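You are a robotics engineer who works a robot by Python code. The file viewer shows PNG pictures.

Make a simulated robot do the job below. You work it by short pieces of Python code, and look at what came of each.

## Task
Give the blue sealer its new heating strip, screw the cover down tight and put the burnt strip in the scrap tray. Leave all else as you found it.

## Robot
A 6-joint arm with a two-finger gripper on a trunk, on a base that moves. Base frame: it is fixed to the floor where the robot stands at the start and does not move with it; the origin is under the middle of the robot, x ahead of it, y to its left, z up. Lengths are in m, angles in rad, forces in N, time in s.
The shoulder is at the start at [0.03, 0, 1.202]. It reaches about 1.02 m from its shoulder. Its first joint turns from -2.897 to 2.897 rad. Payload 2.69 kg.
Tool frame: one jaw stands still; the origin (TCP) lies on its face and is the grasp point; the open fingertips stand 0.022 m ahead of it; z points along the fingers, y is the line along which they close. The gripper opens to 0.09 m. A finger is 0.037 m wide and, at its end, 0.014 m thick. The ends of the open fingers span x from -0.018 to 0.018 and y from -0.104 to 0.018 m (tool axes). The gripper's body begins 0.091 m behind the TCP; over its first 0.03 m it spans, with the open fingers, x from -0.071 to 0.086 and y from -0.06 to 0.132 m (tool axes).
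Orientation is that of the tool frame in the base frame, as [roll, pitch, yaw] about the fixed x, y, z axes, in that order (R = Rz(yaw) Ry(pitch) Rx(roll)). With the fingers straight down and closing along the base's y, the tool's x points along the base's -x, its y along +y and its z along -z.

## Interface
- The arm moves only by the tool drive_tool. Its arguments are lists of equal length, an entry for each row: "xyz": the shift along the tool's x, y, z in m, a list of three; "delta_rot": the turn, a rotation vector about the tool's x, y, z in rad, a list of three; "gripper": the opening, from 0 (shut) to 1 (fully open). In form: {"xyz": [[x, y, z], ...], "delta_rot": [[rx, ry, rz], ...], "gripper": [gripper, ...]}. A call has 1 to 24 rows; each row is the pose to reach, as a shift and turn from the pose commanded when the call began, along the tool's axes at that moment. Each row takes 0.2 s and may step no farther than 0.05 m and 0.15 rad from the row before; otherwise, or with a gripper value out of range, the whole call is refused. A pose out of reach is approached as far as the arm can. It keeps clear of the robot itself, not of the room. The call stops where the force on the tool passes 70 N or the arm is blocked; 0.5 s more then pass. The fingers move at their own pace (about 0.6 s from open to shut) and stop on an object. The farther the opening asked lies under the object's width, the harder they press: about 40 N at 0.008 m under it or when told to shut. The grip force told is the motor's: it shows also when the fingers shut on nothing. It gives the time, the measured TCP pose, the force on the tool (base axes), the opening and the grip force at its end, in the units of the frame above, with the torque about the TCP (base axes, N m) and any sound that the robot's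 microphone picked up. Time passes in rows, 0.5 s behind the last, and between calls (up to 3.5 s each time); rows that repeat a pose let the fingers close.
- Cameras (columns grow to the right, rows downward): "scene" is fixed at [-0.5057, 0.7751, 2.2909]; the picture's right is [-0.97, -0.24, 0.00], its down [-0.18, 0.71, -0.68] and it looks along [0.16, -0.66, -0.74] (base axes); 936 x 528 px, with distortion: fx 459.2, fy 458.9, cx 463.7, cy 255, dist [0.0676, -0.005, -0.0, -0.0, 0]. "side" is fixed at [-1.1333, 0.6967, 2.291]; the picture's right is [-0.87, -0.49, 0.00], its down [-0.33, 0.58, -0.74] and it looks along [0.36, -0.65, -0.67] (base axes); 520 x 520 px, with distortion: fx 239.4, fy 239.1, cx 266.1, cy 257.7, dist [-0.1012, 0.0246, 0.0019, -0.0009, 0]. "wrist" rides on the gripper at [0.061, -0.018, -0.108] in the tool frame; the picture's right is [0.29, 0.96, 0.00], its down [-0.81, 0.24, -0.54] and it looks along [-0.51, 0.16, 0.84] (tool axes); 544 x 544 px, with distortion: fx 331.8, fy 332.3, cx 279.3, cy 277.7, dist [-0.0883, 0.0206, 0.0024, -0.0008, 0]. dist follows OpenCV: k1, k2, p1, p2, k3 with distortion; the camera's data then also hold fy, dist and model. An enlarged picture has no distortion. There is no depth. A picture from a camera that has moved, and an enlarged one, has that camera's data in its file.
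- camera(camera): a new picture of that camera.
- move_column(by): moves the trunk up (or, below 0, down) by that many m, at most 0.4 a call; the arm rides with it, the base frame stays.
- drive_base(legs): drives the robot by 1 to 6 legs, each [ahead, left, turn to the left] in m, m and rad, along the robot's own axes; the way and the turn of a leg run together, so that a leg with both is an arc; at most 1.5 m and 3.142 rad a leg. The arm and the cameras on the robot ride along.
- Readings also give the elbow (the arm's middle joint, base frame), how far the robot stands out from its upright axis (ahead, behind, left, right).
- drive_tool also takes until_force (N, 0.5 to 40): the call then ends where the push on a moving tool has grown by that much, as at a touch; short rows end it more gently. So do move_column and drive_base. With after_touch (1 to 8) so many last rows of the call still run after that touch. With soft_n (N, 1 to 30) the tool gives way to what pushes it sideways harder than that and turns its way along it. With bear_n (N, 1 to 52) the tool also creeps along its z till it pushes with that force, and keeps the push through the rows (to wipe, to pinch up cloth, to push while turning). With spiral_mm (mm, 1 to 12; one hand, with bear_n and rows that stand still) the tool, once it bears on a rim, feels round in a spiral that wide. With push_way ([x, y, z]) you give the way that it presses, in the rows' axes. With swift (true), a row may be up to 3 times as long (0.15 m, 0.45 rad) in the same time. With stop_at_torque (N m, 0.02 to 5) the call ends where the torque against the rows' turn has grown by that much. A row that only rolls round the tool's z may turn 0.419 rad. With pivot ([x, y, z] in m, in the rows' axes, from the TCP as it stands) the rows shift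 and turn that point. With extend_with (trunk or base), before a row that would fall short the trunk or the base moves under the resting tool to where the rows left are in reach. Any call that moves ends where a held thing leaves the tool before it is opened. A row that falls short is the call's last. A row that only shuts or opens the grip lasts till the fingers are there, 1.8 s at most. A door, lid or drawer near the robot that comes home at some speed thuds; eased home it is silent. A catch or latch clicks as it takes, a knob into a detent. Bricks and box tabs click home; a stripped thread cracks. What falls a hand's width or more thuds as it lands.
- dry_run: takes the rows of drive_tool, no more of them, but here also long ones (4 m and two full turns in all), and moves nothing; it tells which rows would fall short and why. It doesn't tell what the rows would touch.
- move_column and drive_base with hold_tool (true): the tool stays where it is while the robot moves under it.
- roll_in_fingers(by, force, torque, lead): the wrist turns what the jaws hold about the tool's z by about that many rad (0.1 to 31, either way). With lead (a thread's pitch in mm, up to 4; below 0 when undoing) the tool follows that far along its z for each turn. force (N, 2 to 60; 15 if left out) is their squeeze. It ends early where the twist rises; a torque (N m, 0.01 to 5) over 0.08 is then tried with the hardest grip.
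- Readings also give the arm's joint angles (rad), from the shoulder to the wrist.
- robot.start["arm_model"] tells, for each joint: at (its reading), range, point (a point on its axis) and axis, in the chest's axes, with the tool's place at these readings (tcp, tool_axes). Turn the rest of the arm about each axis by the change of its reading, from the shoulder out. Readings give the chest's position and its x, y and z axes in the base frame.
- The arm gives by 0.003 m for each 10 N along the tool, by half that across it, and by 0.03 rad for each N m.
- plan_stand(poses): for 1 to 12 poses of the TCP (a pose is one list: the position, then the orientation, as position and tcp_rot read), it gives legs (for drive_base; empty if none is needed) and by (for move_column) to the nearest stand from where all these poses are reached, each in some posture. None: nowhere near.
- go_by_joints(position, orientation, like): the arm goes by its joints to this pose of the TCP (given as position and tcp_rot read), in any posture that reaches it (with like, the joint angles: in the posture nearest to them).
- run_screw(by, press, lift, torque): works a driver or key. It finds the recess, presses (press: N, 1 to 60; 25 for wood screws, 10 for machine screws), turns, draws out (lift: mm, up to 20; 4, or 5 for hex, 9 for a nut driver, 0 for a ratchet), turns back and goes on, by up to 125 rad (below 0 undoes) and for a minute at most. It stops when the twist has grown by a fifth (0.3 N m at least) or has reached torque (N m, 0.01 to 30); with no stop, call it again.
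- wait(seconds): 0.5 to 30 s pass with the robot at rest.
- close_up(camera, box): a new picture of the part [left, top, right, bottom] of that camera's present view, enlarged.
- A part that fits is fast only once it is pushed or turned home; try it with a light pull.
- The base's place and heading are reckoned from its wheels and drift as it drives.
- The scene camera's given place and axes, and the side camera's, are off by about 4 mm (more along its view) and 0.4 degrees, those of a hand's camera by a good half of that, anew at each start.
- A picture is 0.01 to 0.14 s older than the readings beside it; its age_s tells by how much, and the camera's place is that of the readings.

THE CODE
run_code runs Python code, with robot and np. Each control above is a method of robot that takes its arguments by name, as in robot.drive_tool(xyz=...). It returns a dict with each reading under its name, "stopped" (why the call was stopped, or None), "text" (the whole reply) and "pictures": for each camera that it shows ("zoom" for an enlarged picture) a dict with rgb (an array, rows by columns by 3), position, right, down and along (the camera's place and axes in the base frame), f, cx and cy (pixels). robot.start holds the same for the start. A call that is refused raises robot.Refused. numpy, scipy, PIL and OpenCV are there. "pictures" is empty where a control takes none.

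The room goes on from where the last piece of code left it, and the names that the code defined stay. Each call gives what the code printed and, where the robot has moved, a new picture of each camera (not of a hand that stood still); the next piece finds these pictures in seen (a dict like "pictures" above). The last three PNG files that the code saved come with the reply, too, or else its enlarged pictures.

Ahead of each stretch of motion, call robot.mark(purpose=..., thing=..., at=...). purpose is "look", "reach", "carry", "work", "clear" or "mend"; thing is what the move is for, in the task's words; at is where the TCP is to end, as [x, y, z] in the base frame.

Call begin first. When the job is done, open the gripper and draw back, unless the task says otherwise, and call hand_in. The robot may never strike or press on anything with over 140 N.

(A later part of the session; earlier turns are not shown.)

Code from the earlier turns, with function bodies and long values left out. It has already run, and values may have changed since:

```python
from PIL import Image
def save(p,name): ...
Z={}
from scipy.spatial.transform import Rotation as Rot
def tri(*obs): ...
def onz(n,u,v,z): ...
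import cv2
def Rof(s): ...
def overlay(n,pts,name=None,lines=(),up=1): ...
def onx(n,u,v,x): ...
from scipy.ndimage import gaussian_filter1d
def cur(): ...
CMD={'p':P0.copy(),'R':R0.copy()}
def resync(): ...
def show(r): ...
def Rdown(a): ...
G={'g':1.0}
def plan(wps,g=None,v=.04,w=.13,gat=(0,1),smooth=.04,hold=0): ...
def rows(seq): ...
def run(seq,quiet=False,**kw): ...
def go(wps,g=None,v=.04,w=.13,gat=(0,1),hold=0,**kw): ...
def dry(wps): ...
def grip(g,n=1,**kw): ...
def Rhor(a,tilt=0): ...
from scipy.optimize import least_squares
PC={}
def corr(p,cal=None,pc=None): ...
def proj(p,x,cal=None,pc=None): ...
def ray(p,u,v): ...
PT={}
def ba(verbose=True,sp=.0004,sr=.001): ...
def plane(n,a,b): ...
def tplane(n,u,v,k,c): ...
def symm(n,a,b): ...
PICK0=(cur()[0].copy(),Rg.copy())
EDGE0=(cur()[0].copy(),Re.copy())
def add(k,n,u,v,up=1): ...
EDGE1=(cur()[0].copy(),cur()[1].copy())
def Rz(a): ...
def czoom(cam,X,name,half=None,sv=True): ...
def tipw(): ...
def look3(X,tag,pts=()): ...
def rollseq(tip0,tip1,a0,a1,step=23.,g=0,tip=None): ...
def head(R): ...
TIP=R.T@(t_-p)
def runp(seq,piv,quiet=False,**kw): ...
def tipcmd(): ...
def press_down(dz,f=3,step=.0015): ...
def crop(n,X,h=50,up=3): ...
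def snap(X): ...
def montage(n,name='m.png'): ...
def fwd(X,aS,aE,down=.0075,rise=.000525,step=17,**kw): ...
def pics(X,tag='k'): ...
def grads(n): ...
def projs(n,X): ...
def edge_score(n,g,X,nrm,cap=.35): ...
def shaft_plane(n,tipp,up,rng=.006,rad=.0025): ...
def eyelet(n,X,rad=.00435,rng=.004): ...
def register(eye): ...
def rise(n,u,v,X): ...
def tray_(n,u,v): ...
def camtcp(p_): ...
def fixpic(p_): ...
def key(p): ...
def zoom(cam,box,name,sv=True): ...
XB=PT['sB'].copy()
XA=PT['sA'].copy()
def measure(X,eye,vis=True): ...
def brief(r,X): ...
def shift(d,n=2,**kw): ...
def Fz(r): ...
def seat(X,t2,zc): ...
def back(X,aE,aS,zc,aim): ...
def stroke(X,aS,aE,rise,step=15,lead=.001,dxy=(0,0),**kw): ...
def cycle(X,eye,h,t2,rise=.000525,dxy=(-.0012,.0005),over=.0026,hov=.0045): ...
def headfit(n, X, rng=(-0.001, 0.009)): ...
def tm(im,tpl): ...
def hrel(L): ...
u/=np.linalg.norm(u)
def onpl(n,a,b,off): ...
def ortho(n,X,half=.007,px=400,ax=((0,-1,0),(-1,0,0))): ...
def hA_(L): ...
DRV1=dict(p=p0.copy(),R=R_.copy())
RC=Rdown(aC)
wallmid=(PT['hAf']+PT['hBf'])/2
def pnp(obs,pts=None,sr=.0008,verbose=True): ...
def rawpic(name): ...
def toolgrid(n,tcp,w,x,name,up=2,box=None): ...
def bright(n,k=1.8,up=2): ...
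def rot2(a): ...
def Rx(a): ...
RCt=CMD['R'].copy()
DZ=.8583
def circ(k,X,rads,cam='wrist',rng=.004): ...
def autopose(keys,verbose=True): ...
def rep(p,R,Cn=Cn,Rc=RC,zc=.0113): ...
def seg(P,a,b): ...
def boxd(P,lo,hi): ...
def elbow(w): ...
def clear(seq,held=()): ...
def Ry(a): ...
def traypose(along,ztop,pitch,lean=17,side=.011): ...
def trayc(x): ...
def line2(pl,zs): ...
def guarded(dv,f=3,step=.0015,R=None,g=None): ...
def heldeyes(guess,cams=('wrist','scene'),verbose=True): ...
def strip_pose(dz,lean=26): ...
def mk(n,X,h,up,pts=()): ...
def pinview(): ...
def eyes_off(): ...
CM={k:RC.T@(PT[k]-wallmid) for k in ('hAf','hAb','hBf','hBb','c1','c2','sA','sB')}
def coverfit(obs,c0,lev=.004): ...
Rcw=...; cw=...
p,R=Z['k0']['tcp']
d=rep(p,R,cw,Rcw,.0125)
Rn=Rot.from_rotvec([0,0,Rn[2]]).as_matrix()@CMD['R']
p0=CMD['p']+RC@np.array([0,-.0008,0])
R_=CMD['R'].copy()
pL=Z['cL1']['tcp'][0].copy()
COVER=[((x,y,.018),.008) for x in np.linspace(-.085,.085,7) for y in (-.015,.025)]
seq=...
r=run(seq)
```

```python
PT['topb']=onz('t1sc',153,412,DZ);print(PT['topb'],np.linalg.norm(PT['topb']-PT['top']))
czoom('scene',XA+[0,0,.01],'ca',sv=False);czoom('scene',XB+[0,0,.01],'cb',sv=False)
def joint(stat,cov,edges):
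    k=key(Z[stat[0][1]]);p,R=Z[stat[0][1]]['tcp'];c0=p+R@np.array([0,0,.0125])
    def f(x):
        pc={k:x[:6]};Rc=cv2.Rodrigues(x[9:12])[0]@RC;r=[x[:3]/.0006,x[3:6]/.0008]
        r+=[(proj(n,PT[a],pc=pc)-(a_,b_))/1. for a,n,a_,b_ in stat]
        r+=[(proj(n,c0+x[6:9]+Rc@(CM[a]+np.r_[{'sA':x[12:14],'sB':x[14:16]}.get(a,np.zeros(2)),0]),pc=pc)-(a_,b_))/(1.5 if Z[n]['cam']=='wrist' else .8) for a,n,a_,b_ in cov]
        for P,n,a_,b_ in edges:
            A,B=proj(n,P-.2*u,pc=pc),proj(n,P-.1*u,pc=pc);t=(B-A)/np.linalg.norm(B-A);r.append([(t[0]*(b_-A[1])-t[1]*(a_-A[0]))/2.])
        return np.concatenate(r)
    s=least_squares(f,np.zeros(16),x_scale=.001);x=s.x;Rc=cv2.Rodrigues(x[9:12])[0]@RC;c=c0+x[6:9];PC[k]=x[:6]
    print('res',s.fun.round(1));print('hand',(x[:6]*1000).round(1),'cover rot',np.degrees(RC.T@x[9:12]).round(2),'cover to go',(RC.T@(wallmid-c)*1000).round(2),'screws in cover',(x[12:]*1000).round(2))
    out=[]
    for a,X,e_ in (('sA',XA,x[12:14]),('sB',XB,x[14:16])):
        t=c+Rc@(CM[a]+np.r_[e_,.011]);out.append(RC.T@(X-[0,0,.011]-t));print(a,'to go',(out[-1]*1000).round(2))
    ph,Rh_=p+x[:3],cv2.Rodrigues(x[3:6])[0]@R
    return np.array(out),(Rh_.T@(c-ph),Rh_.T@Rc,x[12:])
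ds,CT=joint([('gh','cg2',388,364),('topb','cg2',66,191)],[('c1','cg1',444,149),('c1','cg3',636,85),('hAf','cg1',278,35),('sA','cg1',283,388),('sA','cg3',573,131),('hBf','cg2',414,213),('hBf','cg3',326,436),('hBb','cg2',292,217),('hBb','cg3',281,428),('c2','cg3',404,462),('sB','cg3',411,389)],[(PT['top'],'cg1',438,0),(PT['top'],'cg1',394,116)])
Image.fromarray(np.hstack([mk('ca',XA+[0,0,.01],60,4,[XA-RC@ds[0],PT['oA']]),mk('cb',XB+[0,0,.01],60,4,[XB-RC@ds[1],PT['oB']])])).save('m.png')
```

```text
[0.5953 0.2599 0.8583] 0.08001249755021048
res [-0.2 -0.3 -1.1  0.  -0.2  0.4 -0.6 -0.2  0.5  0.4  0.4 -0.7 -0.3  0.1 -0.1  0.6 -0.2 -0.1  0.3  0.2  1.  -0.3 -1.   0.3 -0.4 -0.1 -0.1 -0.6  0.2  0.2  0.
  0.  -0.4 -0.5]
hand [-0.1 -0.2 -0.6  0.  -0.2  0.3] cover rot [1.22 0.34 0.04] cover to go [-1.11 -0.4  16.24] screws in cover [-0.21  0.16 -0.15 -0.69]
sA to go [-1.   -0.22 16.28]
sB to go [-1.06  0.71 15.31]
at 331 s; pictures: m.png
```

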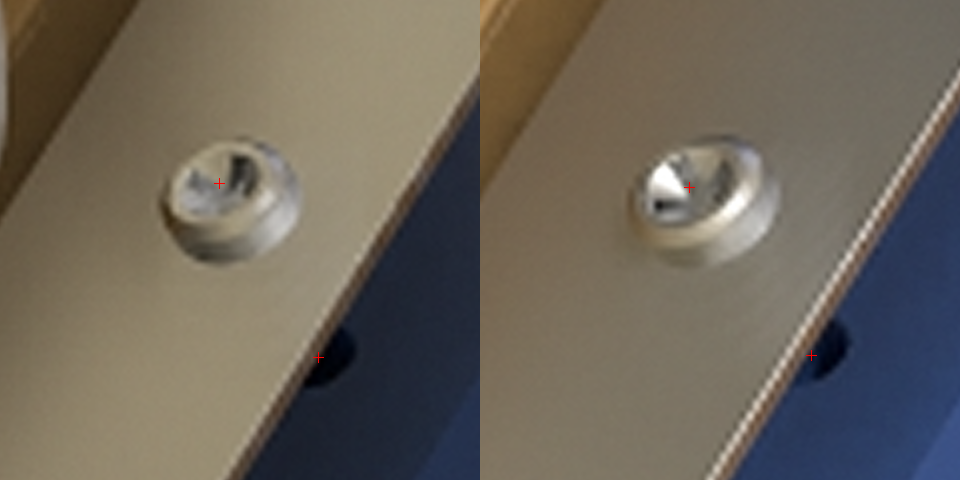

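```python
REF={n:Z[n] for n in ('cg1','cg2','cg3')}
def track(n,a,b,h=12,rng=90):
    a0_,b0_=int(round(a)),int(round(b));A=REF[n]['rgb'];B=Z[n]['rgb'];t=A[b0_-h:b0_+h+1,a0_-h:a0_+h+1]
    y0,x0=max(b0_-rng,0),max(a0_-rng,0);m=cv2.matchTemplate(B[y0:b0_+rng,x0:a0_+rng],t,cv2.TM_CCOEFF_NORMED);_,mx,_,(i,j)=cv2.minMaxLoc(m)
    sub=lambda l,c,r_:(l-r_)/(2*(l-2*c+r_))
    return a-a0_+x0+i+h+sub(*m[j,i-1:i+2]),b-b0_+y0+j+h+sub(*m[j-1:j+2,i]),mx
def deckedge(n,rows_):
    im=Z[n]['rgb'].astype(float);out=[]
    for y in rows_:
        v=gaussian_filter1d(im[y,:,2]-im[y,:,0],1);i=np.where(v[300:]>8)[0]
        if len(i) and v[min(300+i.max()+6,543)]<-30:
            i=300+i.max();g_=-np.gradient(v)[i-4:i+5];out.append((PT['top'],n,float((np.arange(i-4,i+5)*g_).sum()/g_.sum()),y))
    return out
def cover_meas():
    zoom('wrist',[270,0,430,160],'cg1',sv=False);zoom('wrist',[125,325,265,465],'cg2',sv=False);czoom('scene',wallmid,'cg3',half=30,sv=False)
    T_=lambda k,n,a,b,h,rng=90:(k,n,*track(n,a,b,h,rng))
    stat=[T_('gh','cg2',388,364,28),T_('topb','cg2',66,191,12)]
    cov=[T_('c1','cg1',444,149,12,20),T_('c1','cg3',636,85,7,40),T_('hAf','cg1',278,35,12,20),T_('hBf','cg2',414,213,8,16),T_('hBb','cg3',281,428,6,40),T_('c2','cg3',404,462,7,40),T_('sA','cg1',283,388,26,60),T_('sA','cg3',573,131,9,40),T_('sB','cg3',411,389,9,40)]
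    print([(o[0],round(o[2],1),round(o[3],1),round(o[4],2)) for o in [tuple(float(v) if not isinstance(v,str) else v for v in o) for o in stat+cov]])
    return joint([o[:4] for o in stat if o[4]>.7],[o[:4] for o in cov if o[4]>.7],deckedge('cg1',(3,40,80)))
Q=Rot.from_rotvec(RC@np.radians([-1.0,-.3,-.2])).as_matrix();piv=CMD['p']+CMD['R']@(CT[0]+CT[1]@np.array([0,.0175,.017]))
p1=piv+Q@(CMD['p']-piv)+RC@np.array([-.001,.00025,.0075])
r=go([(p1,Q@CMD['R'])],v=.003)
ds,CT=cover_meas();save(Z['cg3'],'cg3.png')
```

```text
t 331.8 pos [0.5569 0.1426 0.8934] rot [ 2.871  0.003 -1.51 ] F [-0.2, -0.6, 0.0] T [0.01, -0.02, 0.0] w 0.0181 gf 14.5 q [-0.243  0.949  0.     1.569  0.065  0.885 -1.44 ] stopped None
   joints allow a turn about the tool's z of : [4.363, -1.571]
  err [0.0004 0.0002 0.0012] [-0.0017 -0.0088 -0.005 ]
[('gh', 381.3, 376.9, 0.98), ('topb', 52.6, 211.9, 0.79), ('c1', 444.0, 149.0, 1.0), ('c1', 640.2, 98.8, 0.97), ('hAf', 278.0, 35.0, 1.0), ('hBf', 411.9, 217.6, 0.67), ('hBb', 287.5, 442.2, 0.98), ('c2', 410.1, 475.1, 0.97), ('sA', 283.0, 388.0, 0.99), ('sA', 577.9, 144.8, 0.89), ('sB', 416.9, 402.3, 0.96)]
res [-0.7  0.2 -1.2 -0.1 -0.5  1.6 -0.2 -1.3  1.3  1.4  0.4 -0.7 -0.1 -0.  -0.1  0.6 -0.2 -0.2 -0.1  0.1  0.  -0.3 -0.   0.6  0.   0.  -0.8 -0.7 -0.6]
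hand [-0.4  0.1 -0.7 -0.  -0.4  1.3] cover rot [ 0.13  0.02 -0.19] cover to go [ 1.23 -1.22  9.62] screws in cover [-0.29  0.19 -0.05 -0.67]
sA to go [ 1.45 -1.17  9.67]
sB to go [ 1.21 -0.72  9.34]
at 332 s; pictures: scene, wrist, side, cg3.png
```

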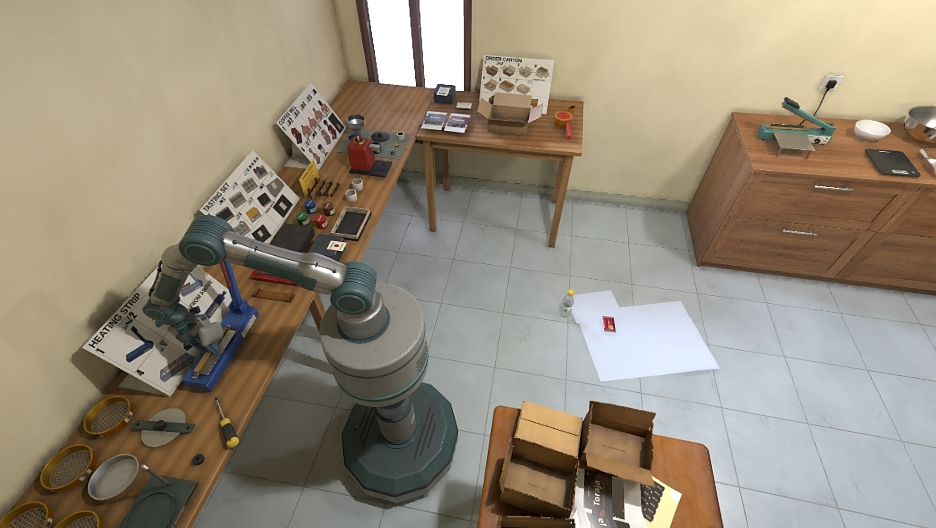

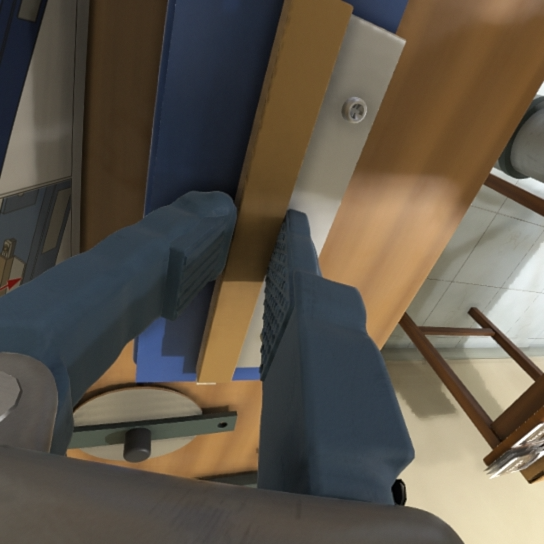

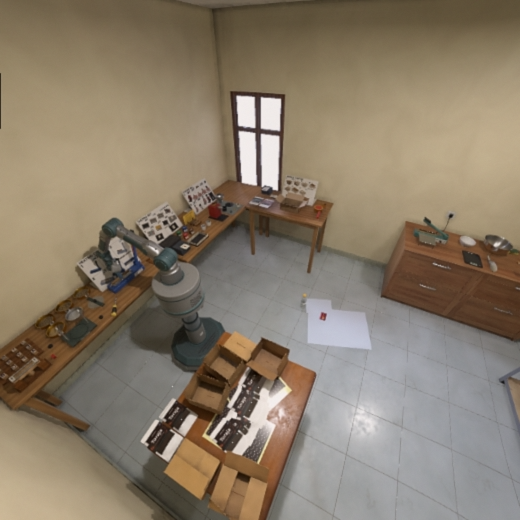

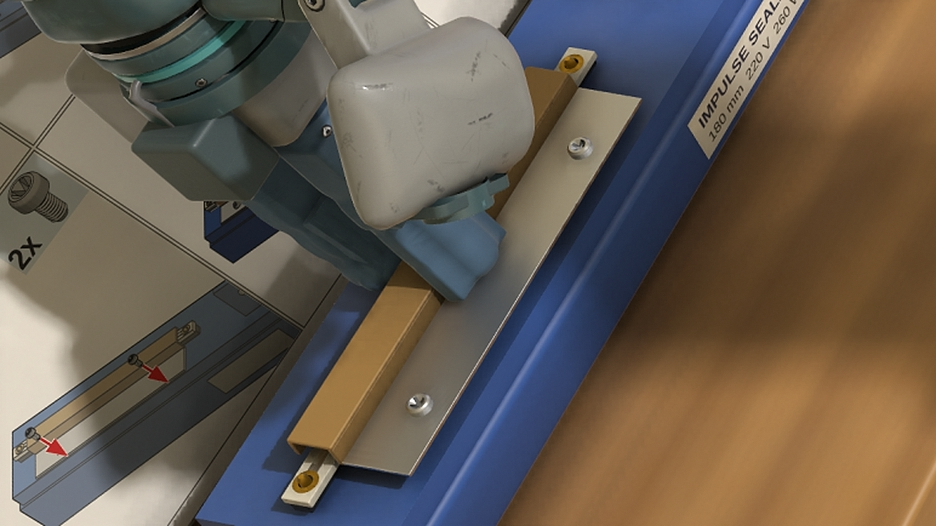

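```python
m=ds.mean(0)
r=shift(RC@np.array([m[0]*.7,m[1]*.8,.0015]),n=2)
ds,CT=cover_meas();m=ds.mean(0)
if np.linalg.norm(m[:2])>.00045:
    r=shift(RC@np.array([m[0]*.7,m[1]*.7,max(0,m[2]-.0074)]),n=2);ds,CT=cover_meas();m=ds.mean(0)
save(Z['cg3'],'cg3.png')
```

```text
Traceback (most recent call last):
  File "code99", line 4, in <module>
    ds,CT=cover_meas();m=ds.mean(0)
          ~~~~~~~~~~^^
  File "code98", line 19, in cover_meas
    cov=[T_('c1','cg1',444,149,12,20),T_('c1','cg3',636,85,7,40),T_('hAf','cg1',278,35,12,20),T_('hBf','cg2',414,213,8,16),T_('hBb','cg3',281,428,6,40),T_('c2','cg3',404,462,7,40),T_('sA','cg1',283,388,26,60),T_('sA','cg3',573,131,9,40),T_('sB','cg3',411,389,9,40)]
                                                                                              ~~^^^^^^^^^^^^^^^^^^^^^^^^^^
  File "code98", line 17, in <lambda>
    T_=lambda k,n,a,b,h,rng=90:(k,n,*track(n,a,b,h,rng))
                                     ~~~~~^^^^^^^^^^^^^
  File "code98", line 7, in track
    return a-a0_+x0+i+h+sub(*m[j,i-1:i+2]),b-b0_+y0+j+h+sub(*m[j-1:j+2,i]),mx
                        ~~~^^^^^^^^^^^^^^^
TypeError: track.<locals>.<lambda>() missing 3 required positional arguments: 'l', 'c', and 'r_'
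at 332 s; pictures: scene, wrist, side, 827_zoom.png, 828_zoom.png, 830_zoom.png
```

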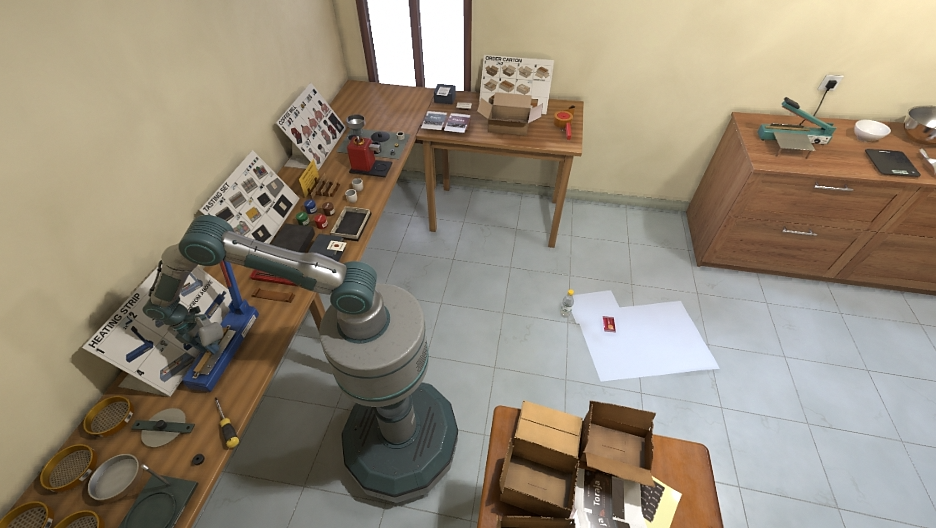

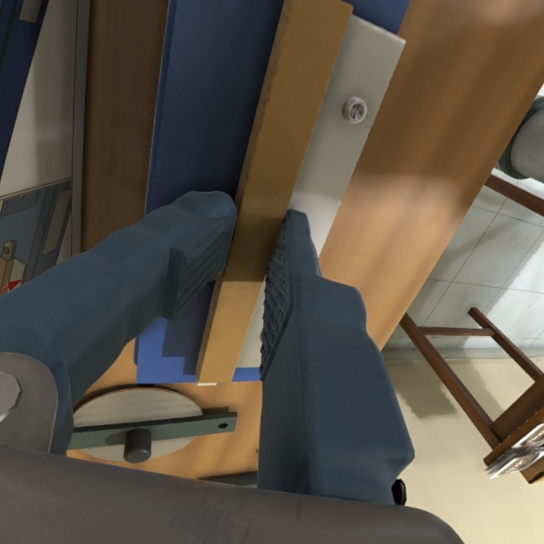

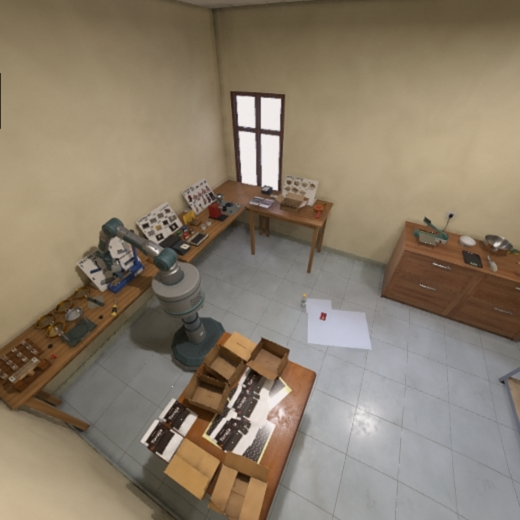

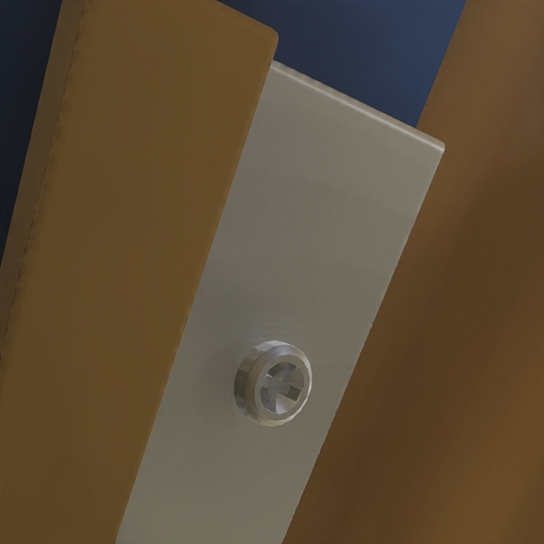

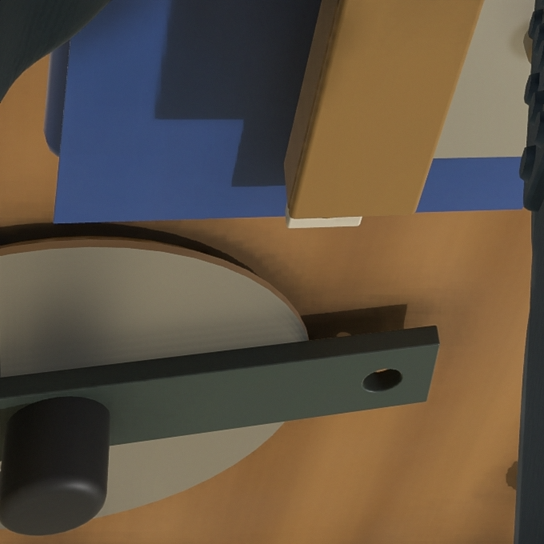

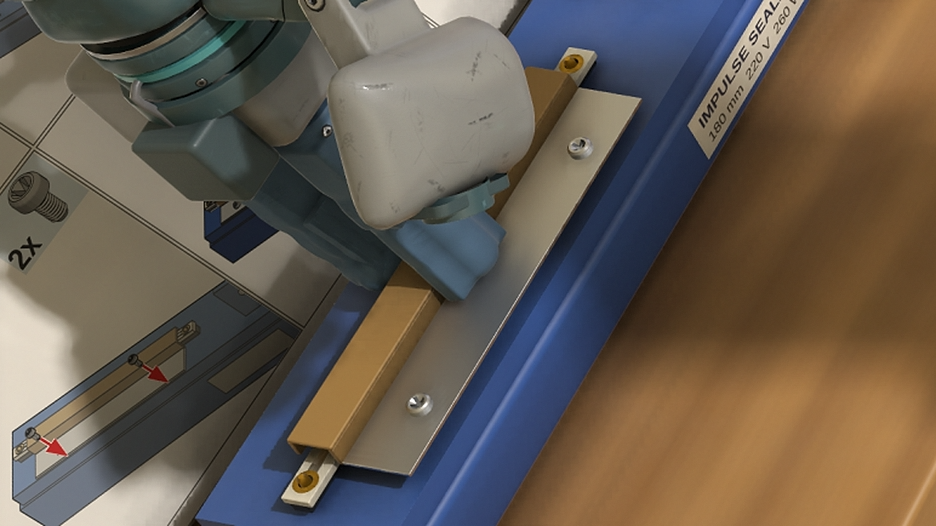

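```python
_track=track
def track(*a,**k):
    try: return _track(*a,**k)
    except TypeError: return 0.,0.,0.
def cover_meas():
    zoom('wrist',[270,0,430,160],'cg1',sv=False);zoom('wrist',[125,325,265,465],'cg2',sv=False);czoom('scene',wallmid,'cg3',half=30,sv=False)
    T_=lambda k,n,a,b,h,rng=90:(k,n,*track(n,a,b,h,rng))
    stat=[T_('gh','cg2',388,364,28),T_('topb','cg2',66,191,8)]
    cov=[T_('c1','cg1',444,149,12,30),T_('c1','cg3',636,85,7,50),T_('hAf','cg1',278,35,12,30),('hBf','cg2',414,213,1),T_('hBb','cg3',281,428,6,50),T_('c2','cg3',404,462,7,50),T_('sA','cg1',283,388,26,70),T_('sA','cg3',573,131,9,50),T_('sB','cg3',411,389,9,50)]
    print([(o[0],round(float(o[2]),1),round(float(o[3]),1),round(float(o[4]),2)) for o in stat+cov])
    return joint([o[:4] for o in stat if o[4]>.7],[o[:4] for o in cov if o[4]>.7],deckedge('cg1',(3,40,80)))
ds,CT=cover_meas();m=ds.mean(0);Image.fromarray(crop('cg3',XB,40,3)).save('m.png')
```

```text
[('gh', 382.7, 379.3, 0.97), ('topb', 54.9, 206.7, 0.71), ('c1', 444.0, 149.0, 1.0), ('c1', 640.3, 98.9, 0.98), ('hAf', 278.0, 35.0, 1.0), ('hBf', 414.0, 213.0, 1.0), ('hBb', 287.6, 442.0, 0.98), ('c2', 410.1, 475.0, 0.97), ('sA', 283.0, 388.0, 0.99), ('sA', 577.9, 144.8, 0.89), ('sB', 416.9, 402.2, 0.97)]
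res [-0.3  0.5  1.4 -0.2 -1.8  2.7 -0.8 -4.1  0.9  5.2  0.6 -0.5 -0.6  0.7 -0.1  0.4  1.8 -1.3 -1.4 -0.  -1.3 -0.1  0.4 -0.5 -0.6  1.3 -0.  -0.  -1.2 -1.2 -1.2]
hand [-0.2  0.3  0.8 -0.2 -1.4  2.2] cover rot [-0.13 -0.19 -0.19] cover to go [ 1.3  -0.95  9.49] screws in cover [-0.31  0.19  0.03 -0.32]
sA to go [ 1.61 -0.98  9.4 ]
sB to go [ 1.27 -0.87  9.5 ]
at 332 s; pictures: m.png
```

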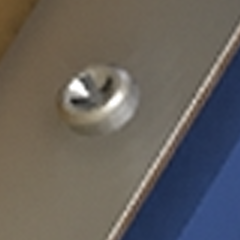

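```python
def deckcorner(n):
    im=Z[n]['rgb'].astype(float);v=cv2.GaussianBlur(im[...,2]-im[...,0],(0,0),.8)[:300,:200]
    xs=np.arange(80,180,10);ys=[np.where(v[:,x]>0)[0].max()+.5 for x in xs];k1=np.polyfit(xs,ys,1);y0=int(np.polyval(k1,60))
    yy=np.arange(y0-40,y0-5,4);xx=[np.where(v[y]>0)[0].min()-.5 for y in yy];k2=np.polyfit(yy,xx,1);x=np.polyval(k2,y0);return x,np.polyval(k1,x)
def cover_meas():
    zoom('wrist',[270,0,430,160],'cg1',sv=False);zoom('wrist',[125,325,265,465],'cg2',sv=False);czoom('scene',wallmid,'cg3',half=30,sv=False)
    T_=lambda k,n,a,b,h,rng=90:(k,n,*track(n,a,b,h,rng))
    stat=[T_('gh','cg2',388,364,28),('topb','cg2',*deckcorner('cg2'),1)]
    cov=[T_('c1','cg1',444,149,12,30),T_('c1','cg3',636,85,7,50),T_('hAf','cg1',278,35,12,30),('hBf','cg2',414,213,1),T_('hBb','cg3',281,428,6,50),T_('c2','cg3',404,462,7,50),T_('sA','cg1',283,388,26,70),T_('sA','cg3',573,131,9,50),T_('sB','cg3',411,389,9,50)]
    print([(o[0],round(float(o[2]),1),round(float(o[3]),1),round(float(o[4]),2)) for o in stat+cov])
    return joint([o[:4] for o in stat if o[4]>.7],[o[:4] for o in cov if o[4]>.7],deckedge('cg1',(3,40,80)))
ds,CT=cover_meas();m=ds.mean(0);Image.fromarray(crop('cg3',XB,40,3)).save('m.png')
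```

```text
[('gh', 382.7, 379.3, 0.97), ('topb', 52.7, 225.3, 1.0), ('c1', 444.0, 149.0, 1.0), ('c1', 640.3, 98.9, 0.98), ('hAf', 278.0, 35.0, 1.0), ('hBf', 414.0, 213.0, 1.0), ('hBb', 287.6, 442.0, 0.98), ('c2', 410.1, 475.0, 0.97), ('sA', 283.0, 388.0, 0.99), ('sA', 577.9, 144.8, 0.89), ('sB', 416.9, 402.2, 0.97)]
res [-0.7 -1.  -1.2  0.6  0.6 -0.  -0.5  1.9  1.1 -1.7  0.4 -0.7  0.1 -0.2 -0.1  0.4 -0.5  0.5  0.  -0.1  0.3  0.5 -0.3 -0.   0.5  0.1  0.   0.  -0.2 -0.1 -0.1]
hand [-0.4 -0.6 -0.7  0.5  0.5 -0. ] cover rot [ 0.46  0.19 -0.12] cover to go [ 0.76 -0.73  8.83] screws in cover [-0.14  0.18  0.02 -0.81]
sA to go [ 0.81 -0.66  8.95]
sB to go [0.65 0.1  8.28]
at 332 s; pictures: m.png
```

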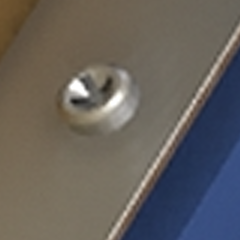

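```python
def deckcorner(n):
    im=Z[n]['rgb'].astype(float);v=cv2.GaussianBlur(im[...,2]-im[...,0],(0,0),.8)[:320,:200]
    xs=np.arange(70,150,8);ys=[np.where(v[:,x]>22)[0].max()+.8 for x in xs];k1=np.polyfit(xs,ys,1);y0=int(np.polyval(k1,60))
    yy=np.arange(y0-40,y0-5,4);xx=[np.where(v[y]>10)[0].min()-.7 for y in yy];k2=np.polyfit(yy,xx,1);x=np.polyval(k2,y0);return x,np.polyval(k1,x)
print(deckcorner('cg2'))
r=shift(RC@np.array([.0008,-.0005,.0016]),n=2)
ds,CT=cover_meas();m=ds.mean(0);save(Z['cg2'],'cg2.png');save(Z['cg3'],'cg3.png')
```

```text
(np.float64(52.77777777777776), np.float64(224.46111111111108))
[('gh', 384.3, 390.8, 0.97), ('topb', 54.5, 242.0, 1.0), ('c1', 444.0, 149.0, 1.0), ('c1', 642.9, 100.0, 0.99), ('hAf', 278.0, 35.0, 0.99), ('hBf', 414.0, 213.0, 1.0), ('hBb', 291.1, 442.8, 0.99), ('c2', 413.0, 475.7, 0.93), ('sA', 283.0, 388.0, 0.99), ('sA', 580.4, 146.0, 0.85), ('sB', 420.0, 403.0, 0.97)]
res [-0.6 -0.3 -0.1  0.8  0.5  0.7  0.2  1.4  0.9 -0.9  0.5 -0.7 -0.  -0.  -0.2  0.4 -0.5  0.5 -0.2 -0.2  0.5  0.5 -0.3 -0.   0.6  0.1 -0.  -0.  -0.3 -0.3 -0.2]
hand [-0.4 -0.2 -0.   0.6  0.4  0.5] cover rot [ 0.44  0.18 -0.12] cover to go [-0.29 -0.26  6.22] screws in cover [-0.13  0.16  0.03 -0.8 ]
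sA to go [-0.25 -0.17  6.35]
sB to go [-0.41  0.55  5.68]
at 333 s; pictures: scene, wrist, side, cg2.png, cg3.png
```

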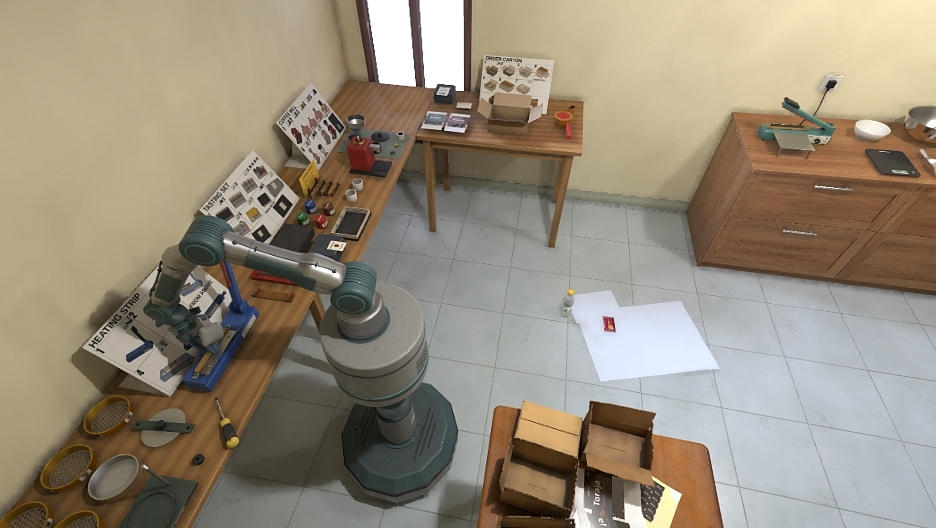

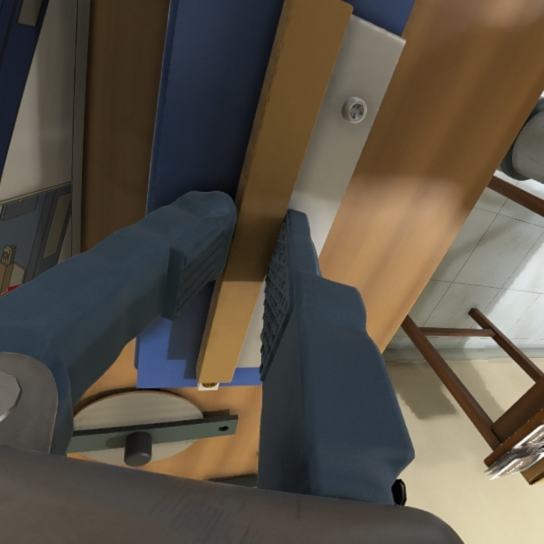

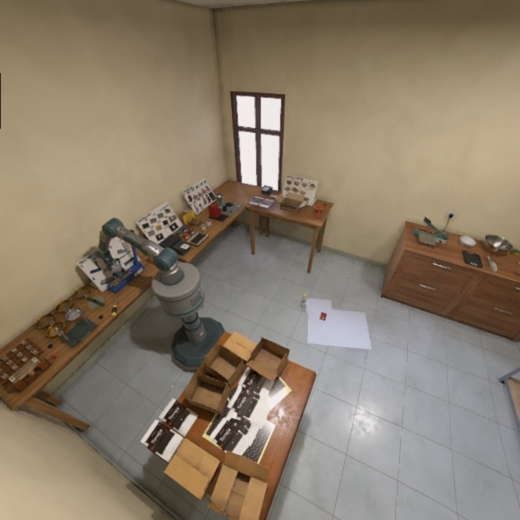

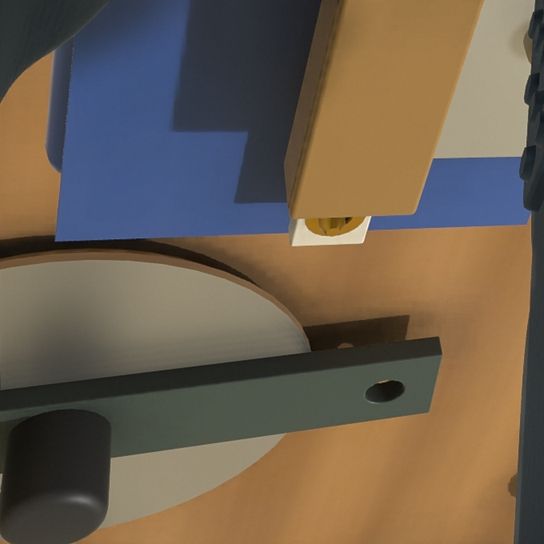

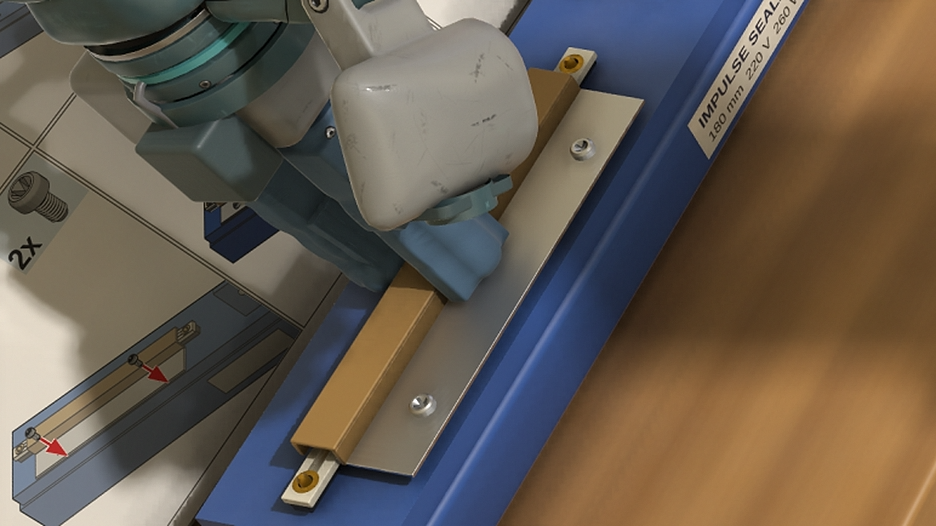

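```python
r=guarded(RC@np.array([-.0002,.0001,.003]),3,.001)
def screwview(name='m.png'):
    czoom('scene',XA,'ca',sv=False);czoom('scene',XB,'cb',sv=False);czoom('side',wallmid,'cd',sv=False)
    h=np.array([0,0,.004])
    Image.fromarray(np.hstack([mk('ca',XA+h,40,4,[XA+h]),mk('cb',XB+h,40,4,[XB+h]),mk('cd',XA+h,20,8,[XA+h]),mk('cd',XB+h,20,8,[XB+h])])).save(name)
ds,CT=cover_meas();screwview();save(Z['cg1'],'cg1.png')
```

```text
334.1 [0.5568, 0.1414, 0.8865] F [-0.1, 0.9, -1.0] T [-0.01, -0.04, 0.0] w 0.0181  {}
[('gh', 387.9, 400.2, 0.95), ('topb', 55.5, 256.7, 1.0), ('c1', 441.4, 148.8, 0.95), ('c1', 645.1, 104.3, 0.98), ('hAf', 277.6, 35.4, 0.98), ('hBf', 414.0, 213.0, 1.0), ('hBb', 293.8, 446.2, 0.97), ('c2', 416.1, 479.3, 0.93), ('sA', 287.2, 392.7, 0.91), ('sA', 582.3, 149.5, 0.81), ('sB', 422.6, 406.7, 0.93)]
res [-0.  -0.5 -0.6  1.3  0.2  0.6 -0.8  1.9  1.3 -0.7  1.  -0.7 -1.1 -0.9 -0.1  0.6  0.3  0.2 -0.6 -0.2 -0.2  0.5 -1.  -0.5  1.7  1.2 -0.   0.  -0.6 -0.5 -0.5]
hand [-0.  -0.3 -0.4  1.   0.2  0.5] cover rot [ 0.88  0.23 -0.2 ] cover to go [-0.31  0.09  3.45] screws in cover [-0.41  0.89 -0.02 -0.67]
sA to go [-0.03 -0.32  3.48]
sB to go [-0.42  0.83  2.73]
at 334 s; pictures: scene, wrist, side, m.png, cg1.png
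```

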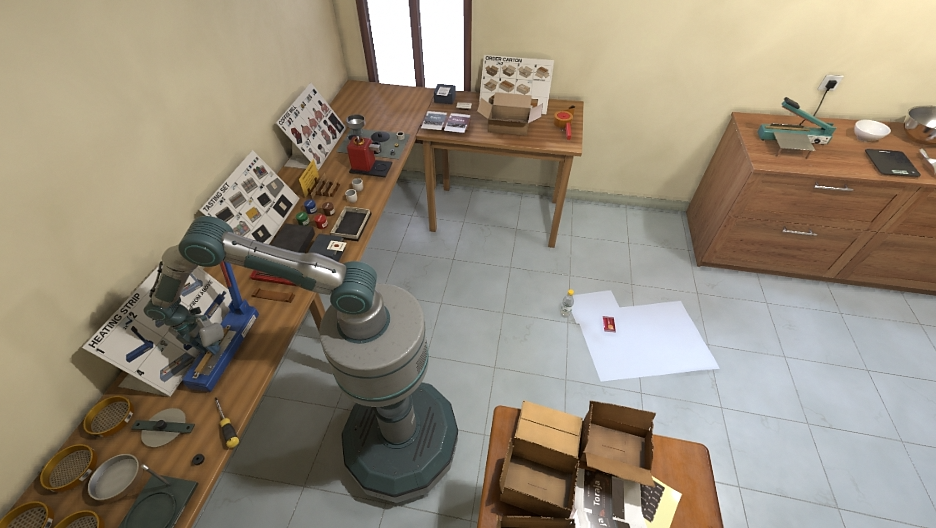

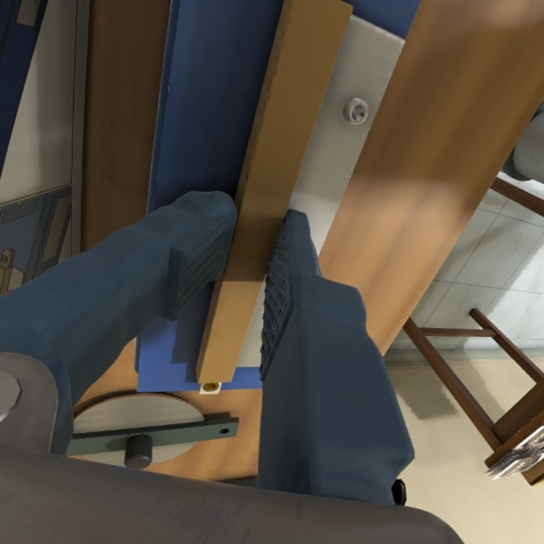

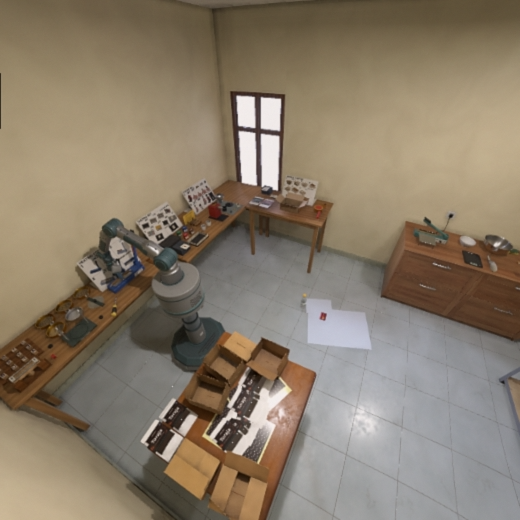

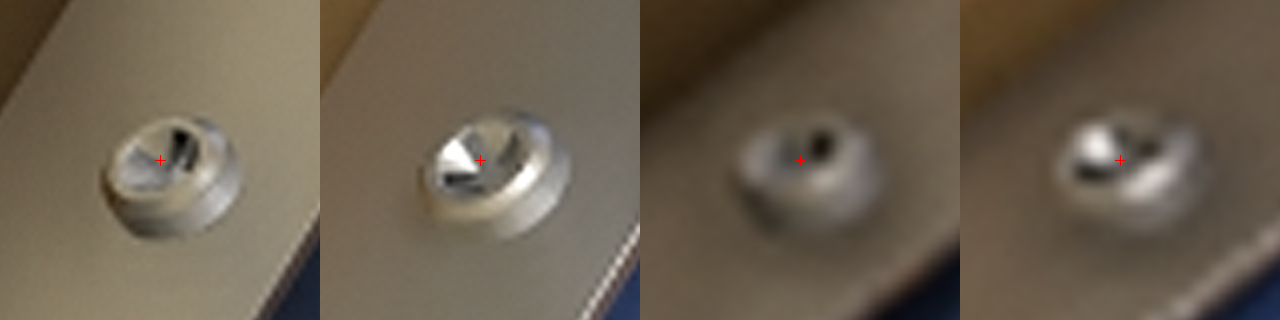

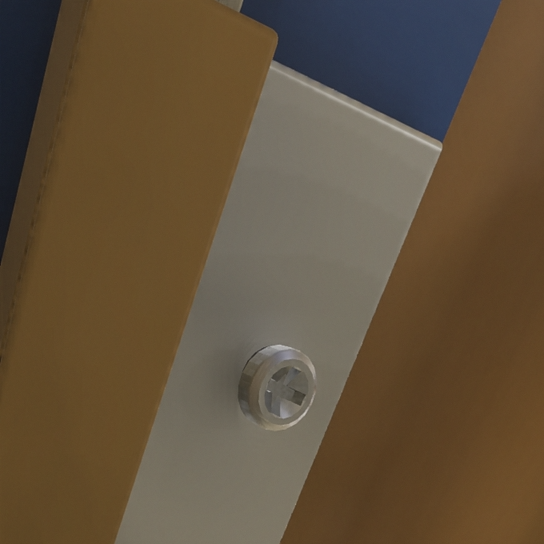

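```python
r=guarded(RC@np.array([-.0001,.0001,.0045]),3,.001)
ds,CT=cover_meas();screwview();save(Z['cg1'],'cg1.png');save(Z['cg3'],'cg3.png')
```

```text
335.8 [0.5565, 0.1403, 0.8829] F [-0.5, -0.3, -0.7] T [0.02, -0.01, -0.01] w 0.0181 stopped in row 5: the force on the tool  {}
[('gh', 388.1, 412.7, 0.95), ('topb', 53.1, 274.5, 1.0), ('c1', 444.2, 149.0, 0.87), ('c1', 647.0, 107.5, 0.94), ('hAf', 277.9, 35.1, 0.99), ('hBf', 414.0, 213.0, 1.0), ('hBb', 297.9, 450.4, 0.93), ('c2', 419.8, 482.1, 0.88), ('sA', 297.3, 398.2, 0.71), ('sA', 582.3, 149.5, 0.81), ('sB', 422.6, 406.7, 0.92)]
res [ 0.5 -0.1 -0.1  1.   0.   0.9 -0.7  1.   1.4 -0.1  2.2 -0.8 -3.  -3.6  0.1  1.1  0.3  0.9 -1.1 -0.1 -0.3  0.9 -3.  -1.4  4.9  3.6 -0.  -0.  -0.6 -0.5 -0.4]
hand [ 0.3 -0.1 -0.   0.8  0.   0.8] cover rot [ 0.29  0.72 -0.41] cover to go [-0.32  0.31  1.18] screws in cover [-0.37  1.68  1.03 -2.55]
sA to go [-0.3  -0.86  1.91]
sB to go [-1.68  2.54  0.14]
at 336 s; pictures: scene, wrist, side, m.png, cg1.png, cg3.png
```

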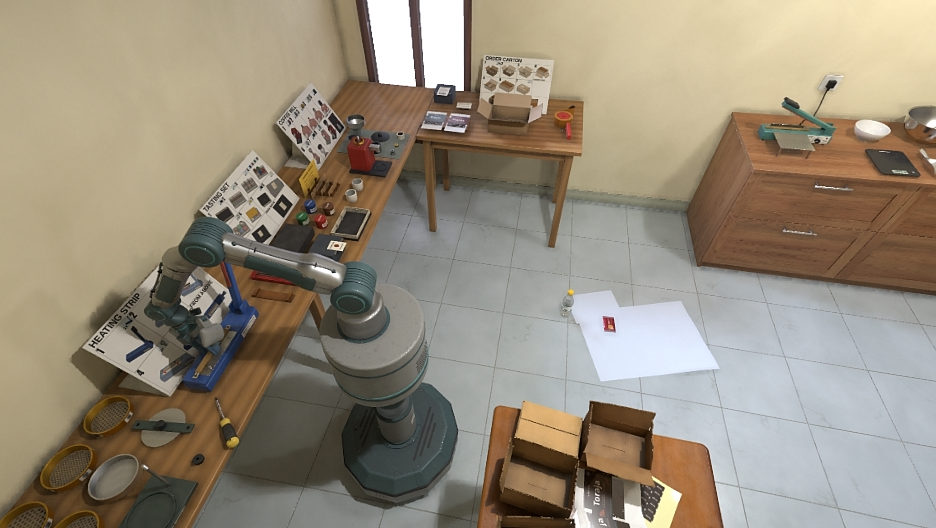

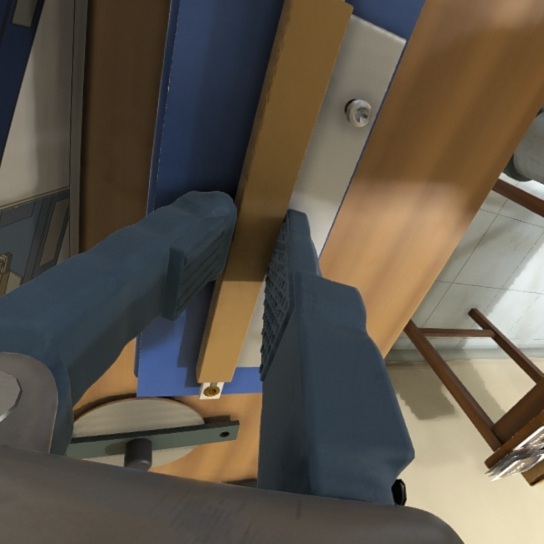

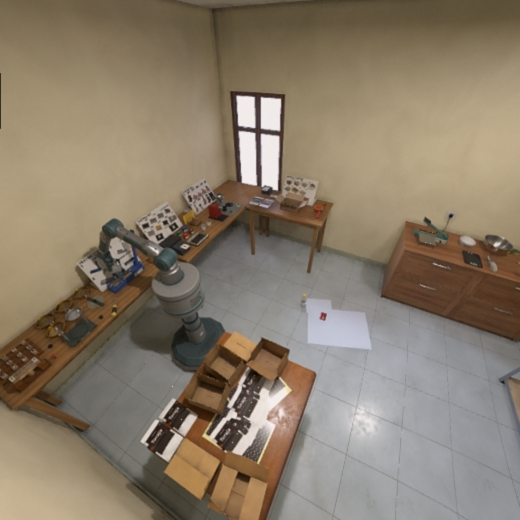

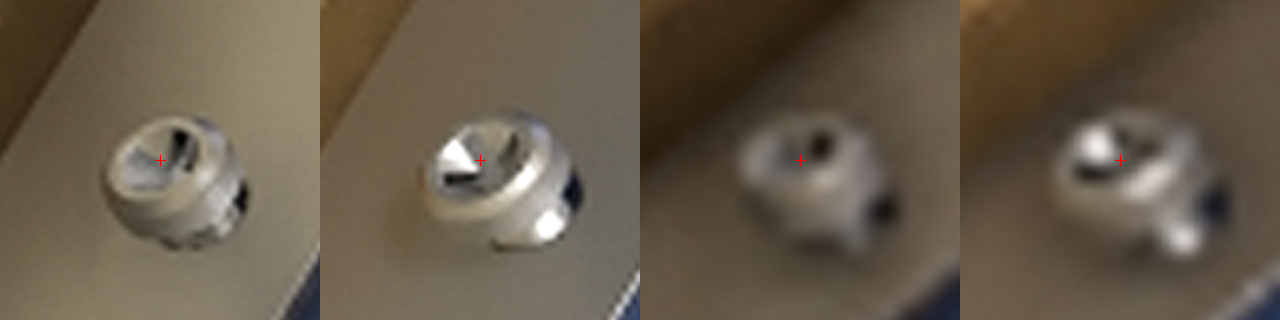

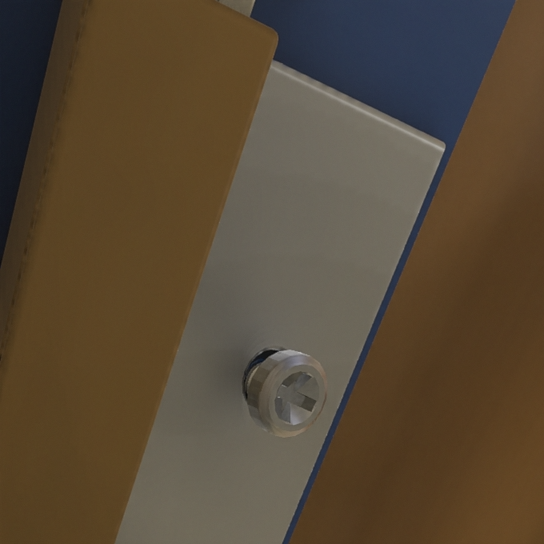

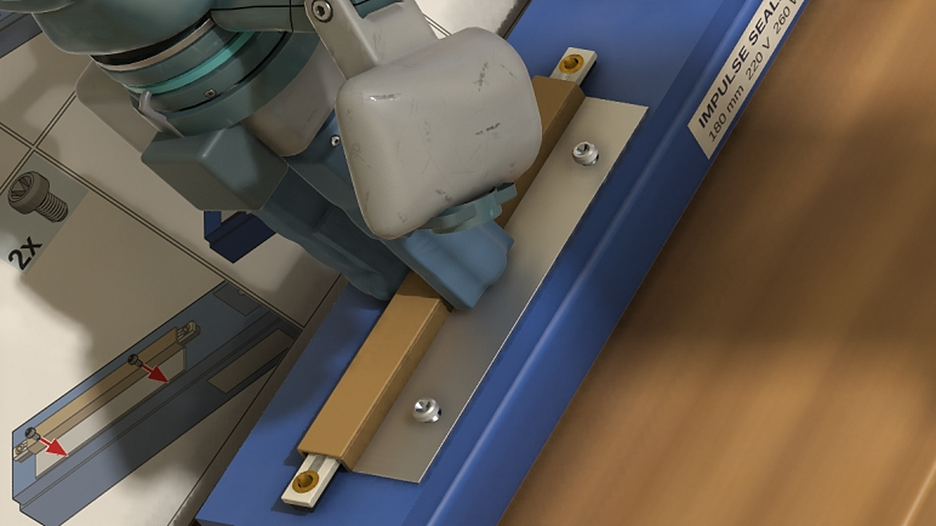

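```python
import inspect
print(cur(),CMD,G)
```

```text
(array([0.5565, 0.1403, 0.8829]), array([[ 0.0608, -0.9613, -0.2688],
       [-0.9982, -0.0588, -0.0154],
       [-0.001 ,  0.2692, -0.9631]])) {'p': array([0.5577, 0.141 , 0.8825]), 'R': array([[ 0.0657, -0.9591, -0.2754],
       [-0.9978, -0.0646, -0.0131],
       [-0.0053,  0.2756, -0.9613]])} {'g': 0.165}
at 336 s; pictures: none, as the robot has not moved
```

```python
print(DRV1,EDGE1,EDGE0,PICK0,TIP,PT.keys())
screwview()
```

```text
{'p': array([0.3511, 0.3593, 0.8202]), 'R': array([[ 0.0764, -0.6033,  0.7939],
       [-0.0576, -0.7975, -0.6005],
       [ 0.9954,  0.0002, -0.0956]])} (array([0.3502, 0.3576, 0.8197]), array([[ 0.0427, -0.6119,  0.7898],
       [-0.0359, -0.7909, -0.6109],
       [ 0.9984, -0.0023, -0.0557]])) (array([0.3629, 0.3489, 0.8226]), array([[ 0.766 , -0.6428,  0.    ],
       [-0.6428, -0.766 ,  0.    ],
       [ 0.    , -0.    , -1.    ]])) (array([0.4273, 0.3525, 0.8226]), array([[ 0.1253, -0.9921,  0.    ],
       [-0.9921, -0.1253,  0.    ],
       [ 0.    , -0.    , -1.    ]])) [ 0.0084 -0.0114  0.1627] dict_keys(['sA', 'sB', 'c1', 'hAf', 'hAb', 'hBf', 'hBb', 'tip', 'gh', 'eN', 'hinge', 'pA', 'knob', 'gp', 'hole', 'c2', 'top', 'l1', 'l2', 'pB', 'ptA', 'ptB', 'oA', 'oB', 'eF', 'topb'])
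at 336 s; pictures: m.png
```

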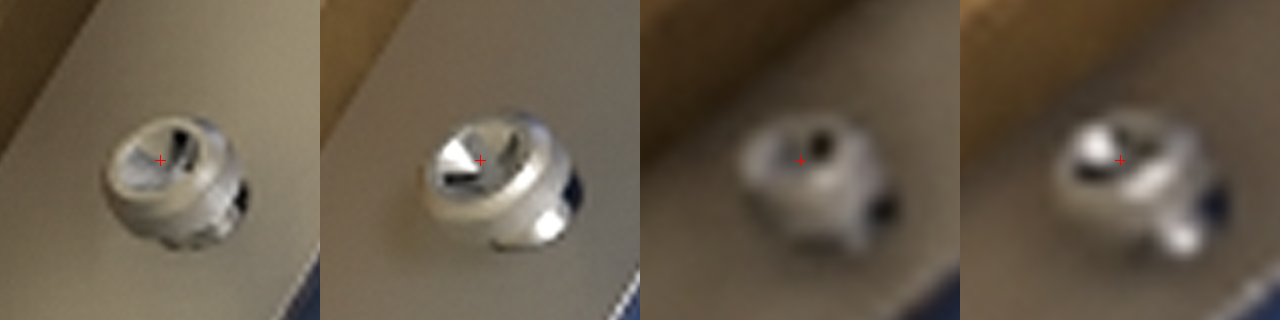

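```python
p0,R0_=CMD['p'].copy(),CMD['R'].copy()
robot.mark(purpose='clear',thing='cover',at=(p0+[-.003,0,.06]).round(4).tolist())
y=RC[:,1];print(y)
seq=[(p0,R0_,.205),(p0,R0_,.245),(p0+.0008*y+[0,0,.002],R0_,.245),(p0+.0015*y+[0,0,.006],R0_,.245),(p0+.002*y+[0,0,.014],R0_,.245),(p0+.002*y+[0,0,.03],R0_,.245),(p0+.003*y+[0,0,.05],R0_,.245),(p0+.003*y+[0,0,.06],R0_,.245)]
r=run(seq)
screwview()
```

```text
[-0.9981 -0.0623 -0.    ]
t 337.8 pos [0.5556 0.1412 0.9437] rot [ 2.869  0.    -1.507] F [-0.2, 0.6, 0.1] T [-0.03, 0.0, 0.02] w 0.0218 gf 0.1 q [-0.243  0.855  0.     1.592  0.059  0.96  -1.433] stopped None
   joints allow a turn about the tool's z of : [4.363, -1.571]
  err [0.0009 0.0004 0.0012] [-0.0048 -0.007  -0.002 ]
at 338 s; pictures: scene, wrist, side, m.png
```

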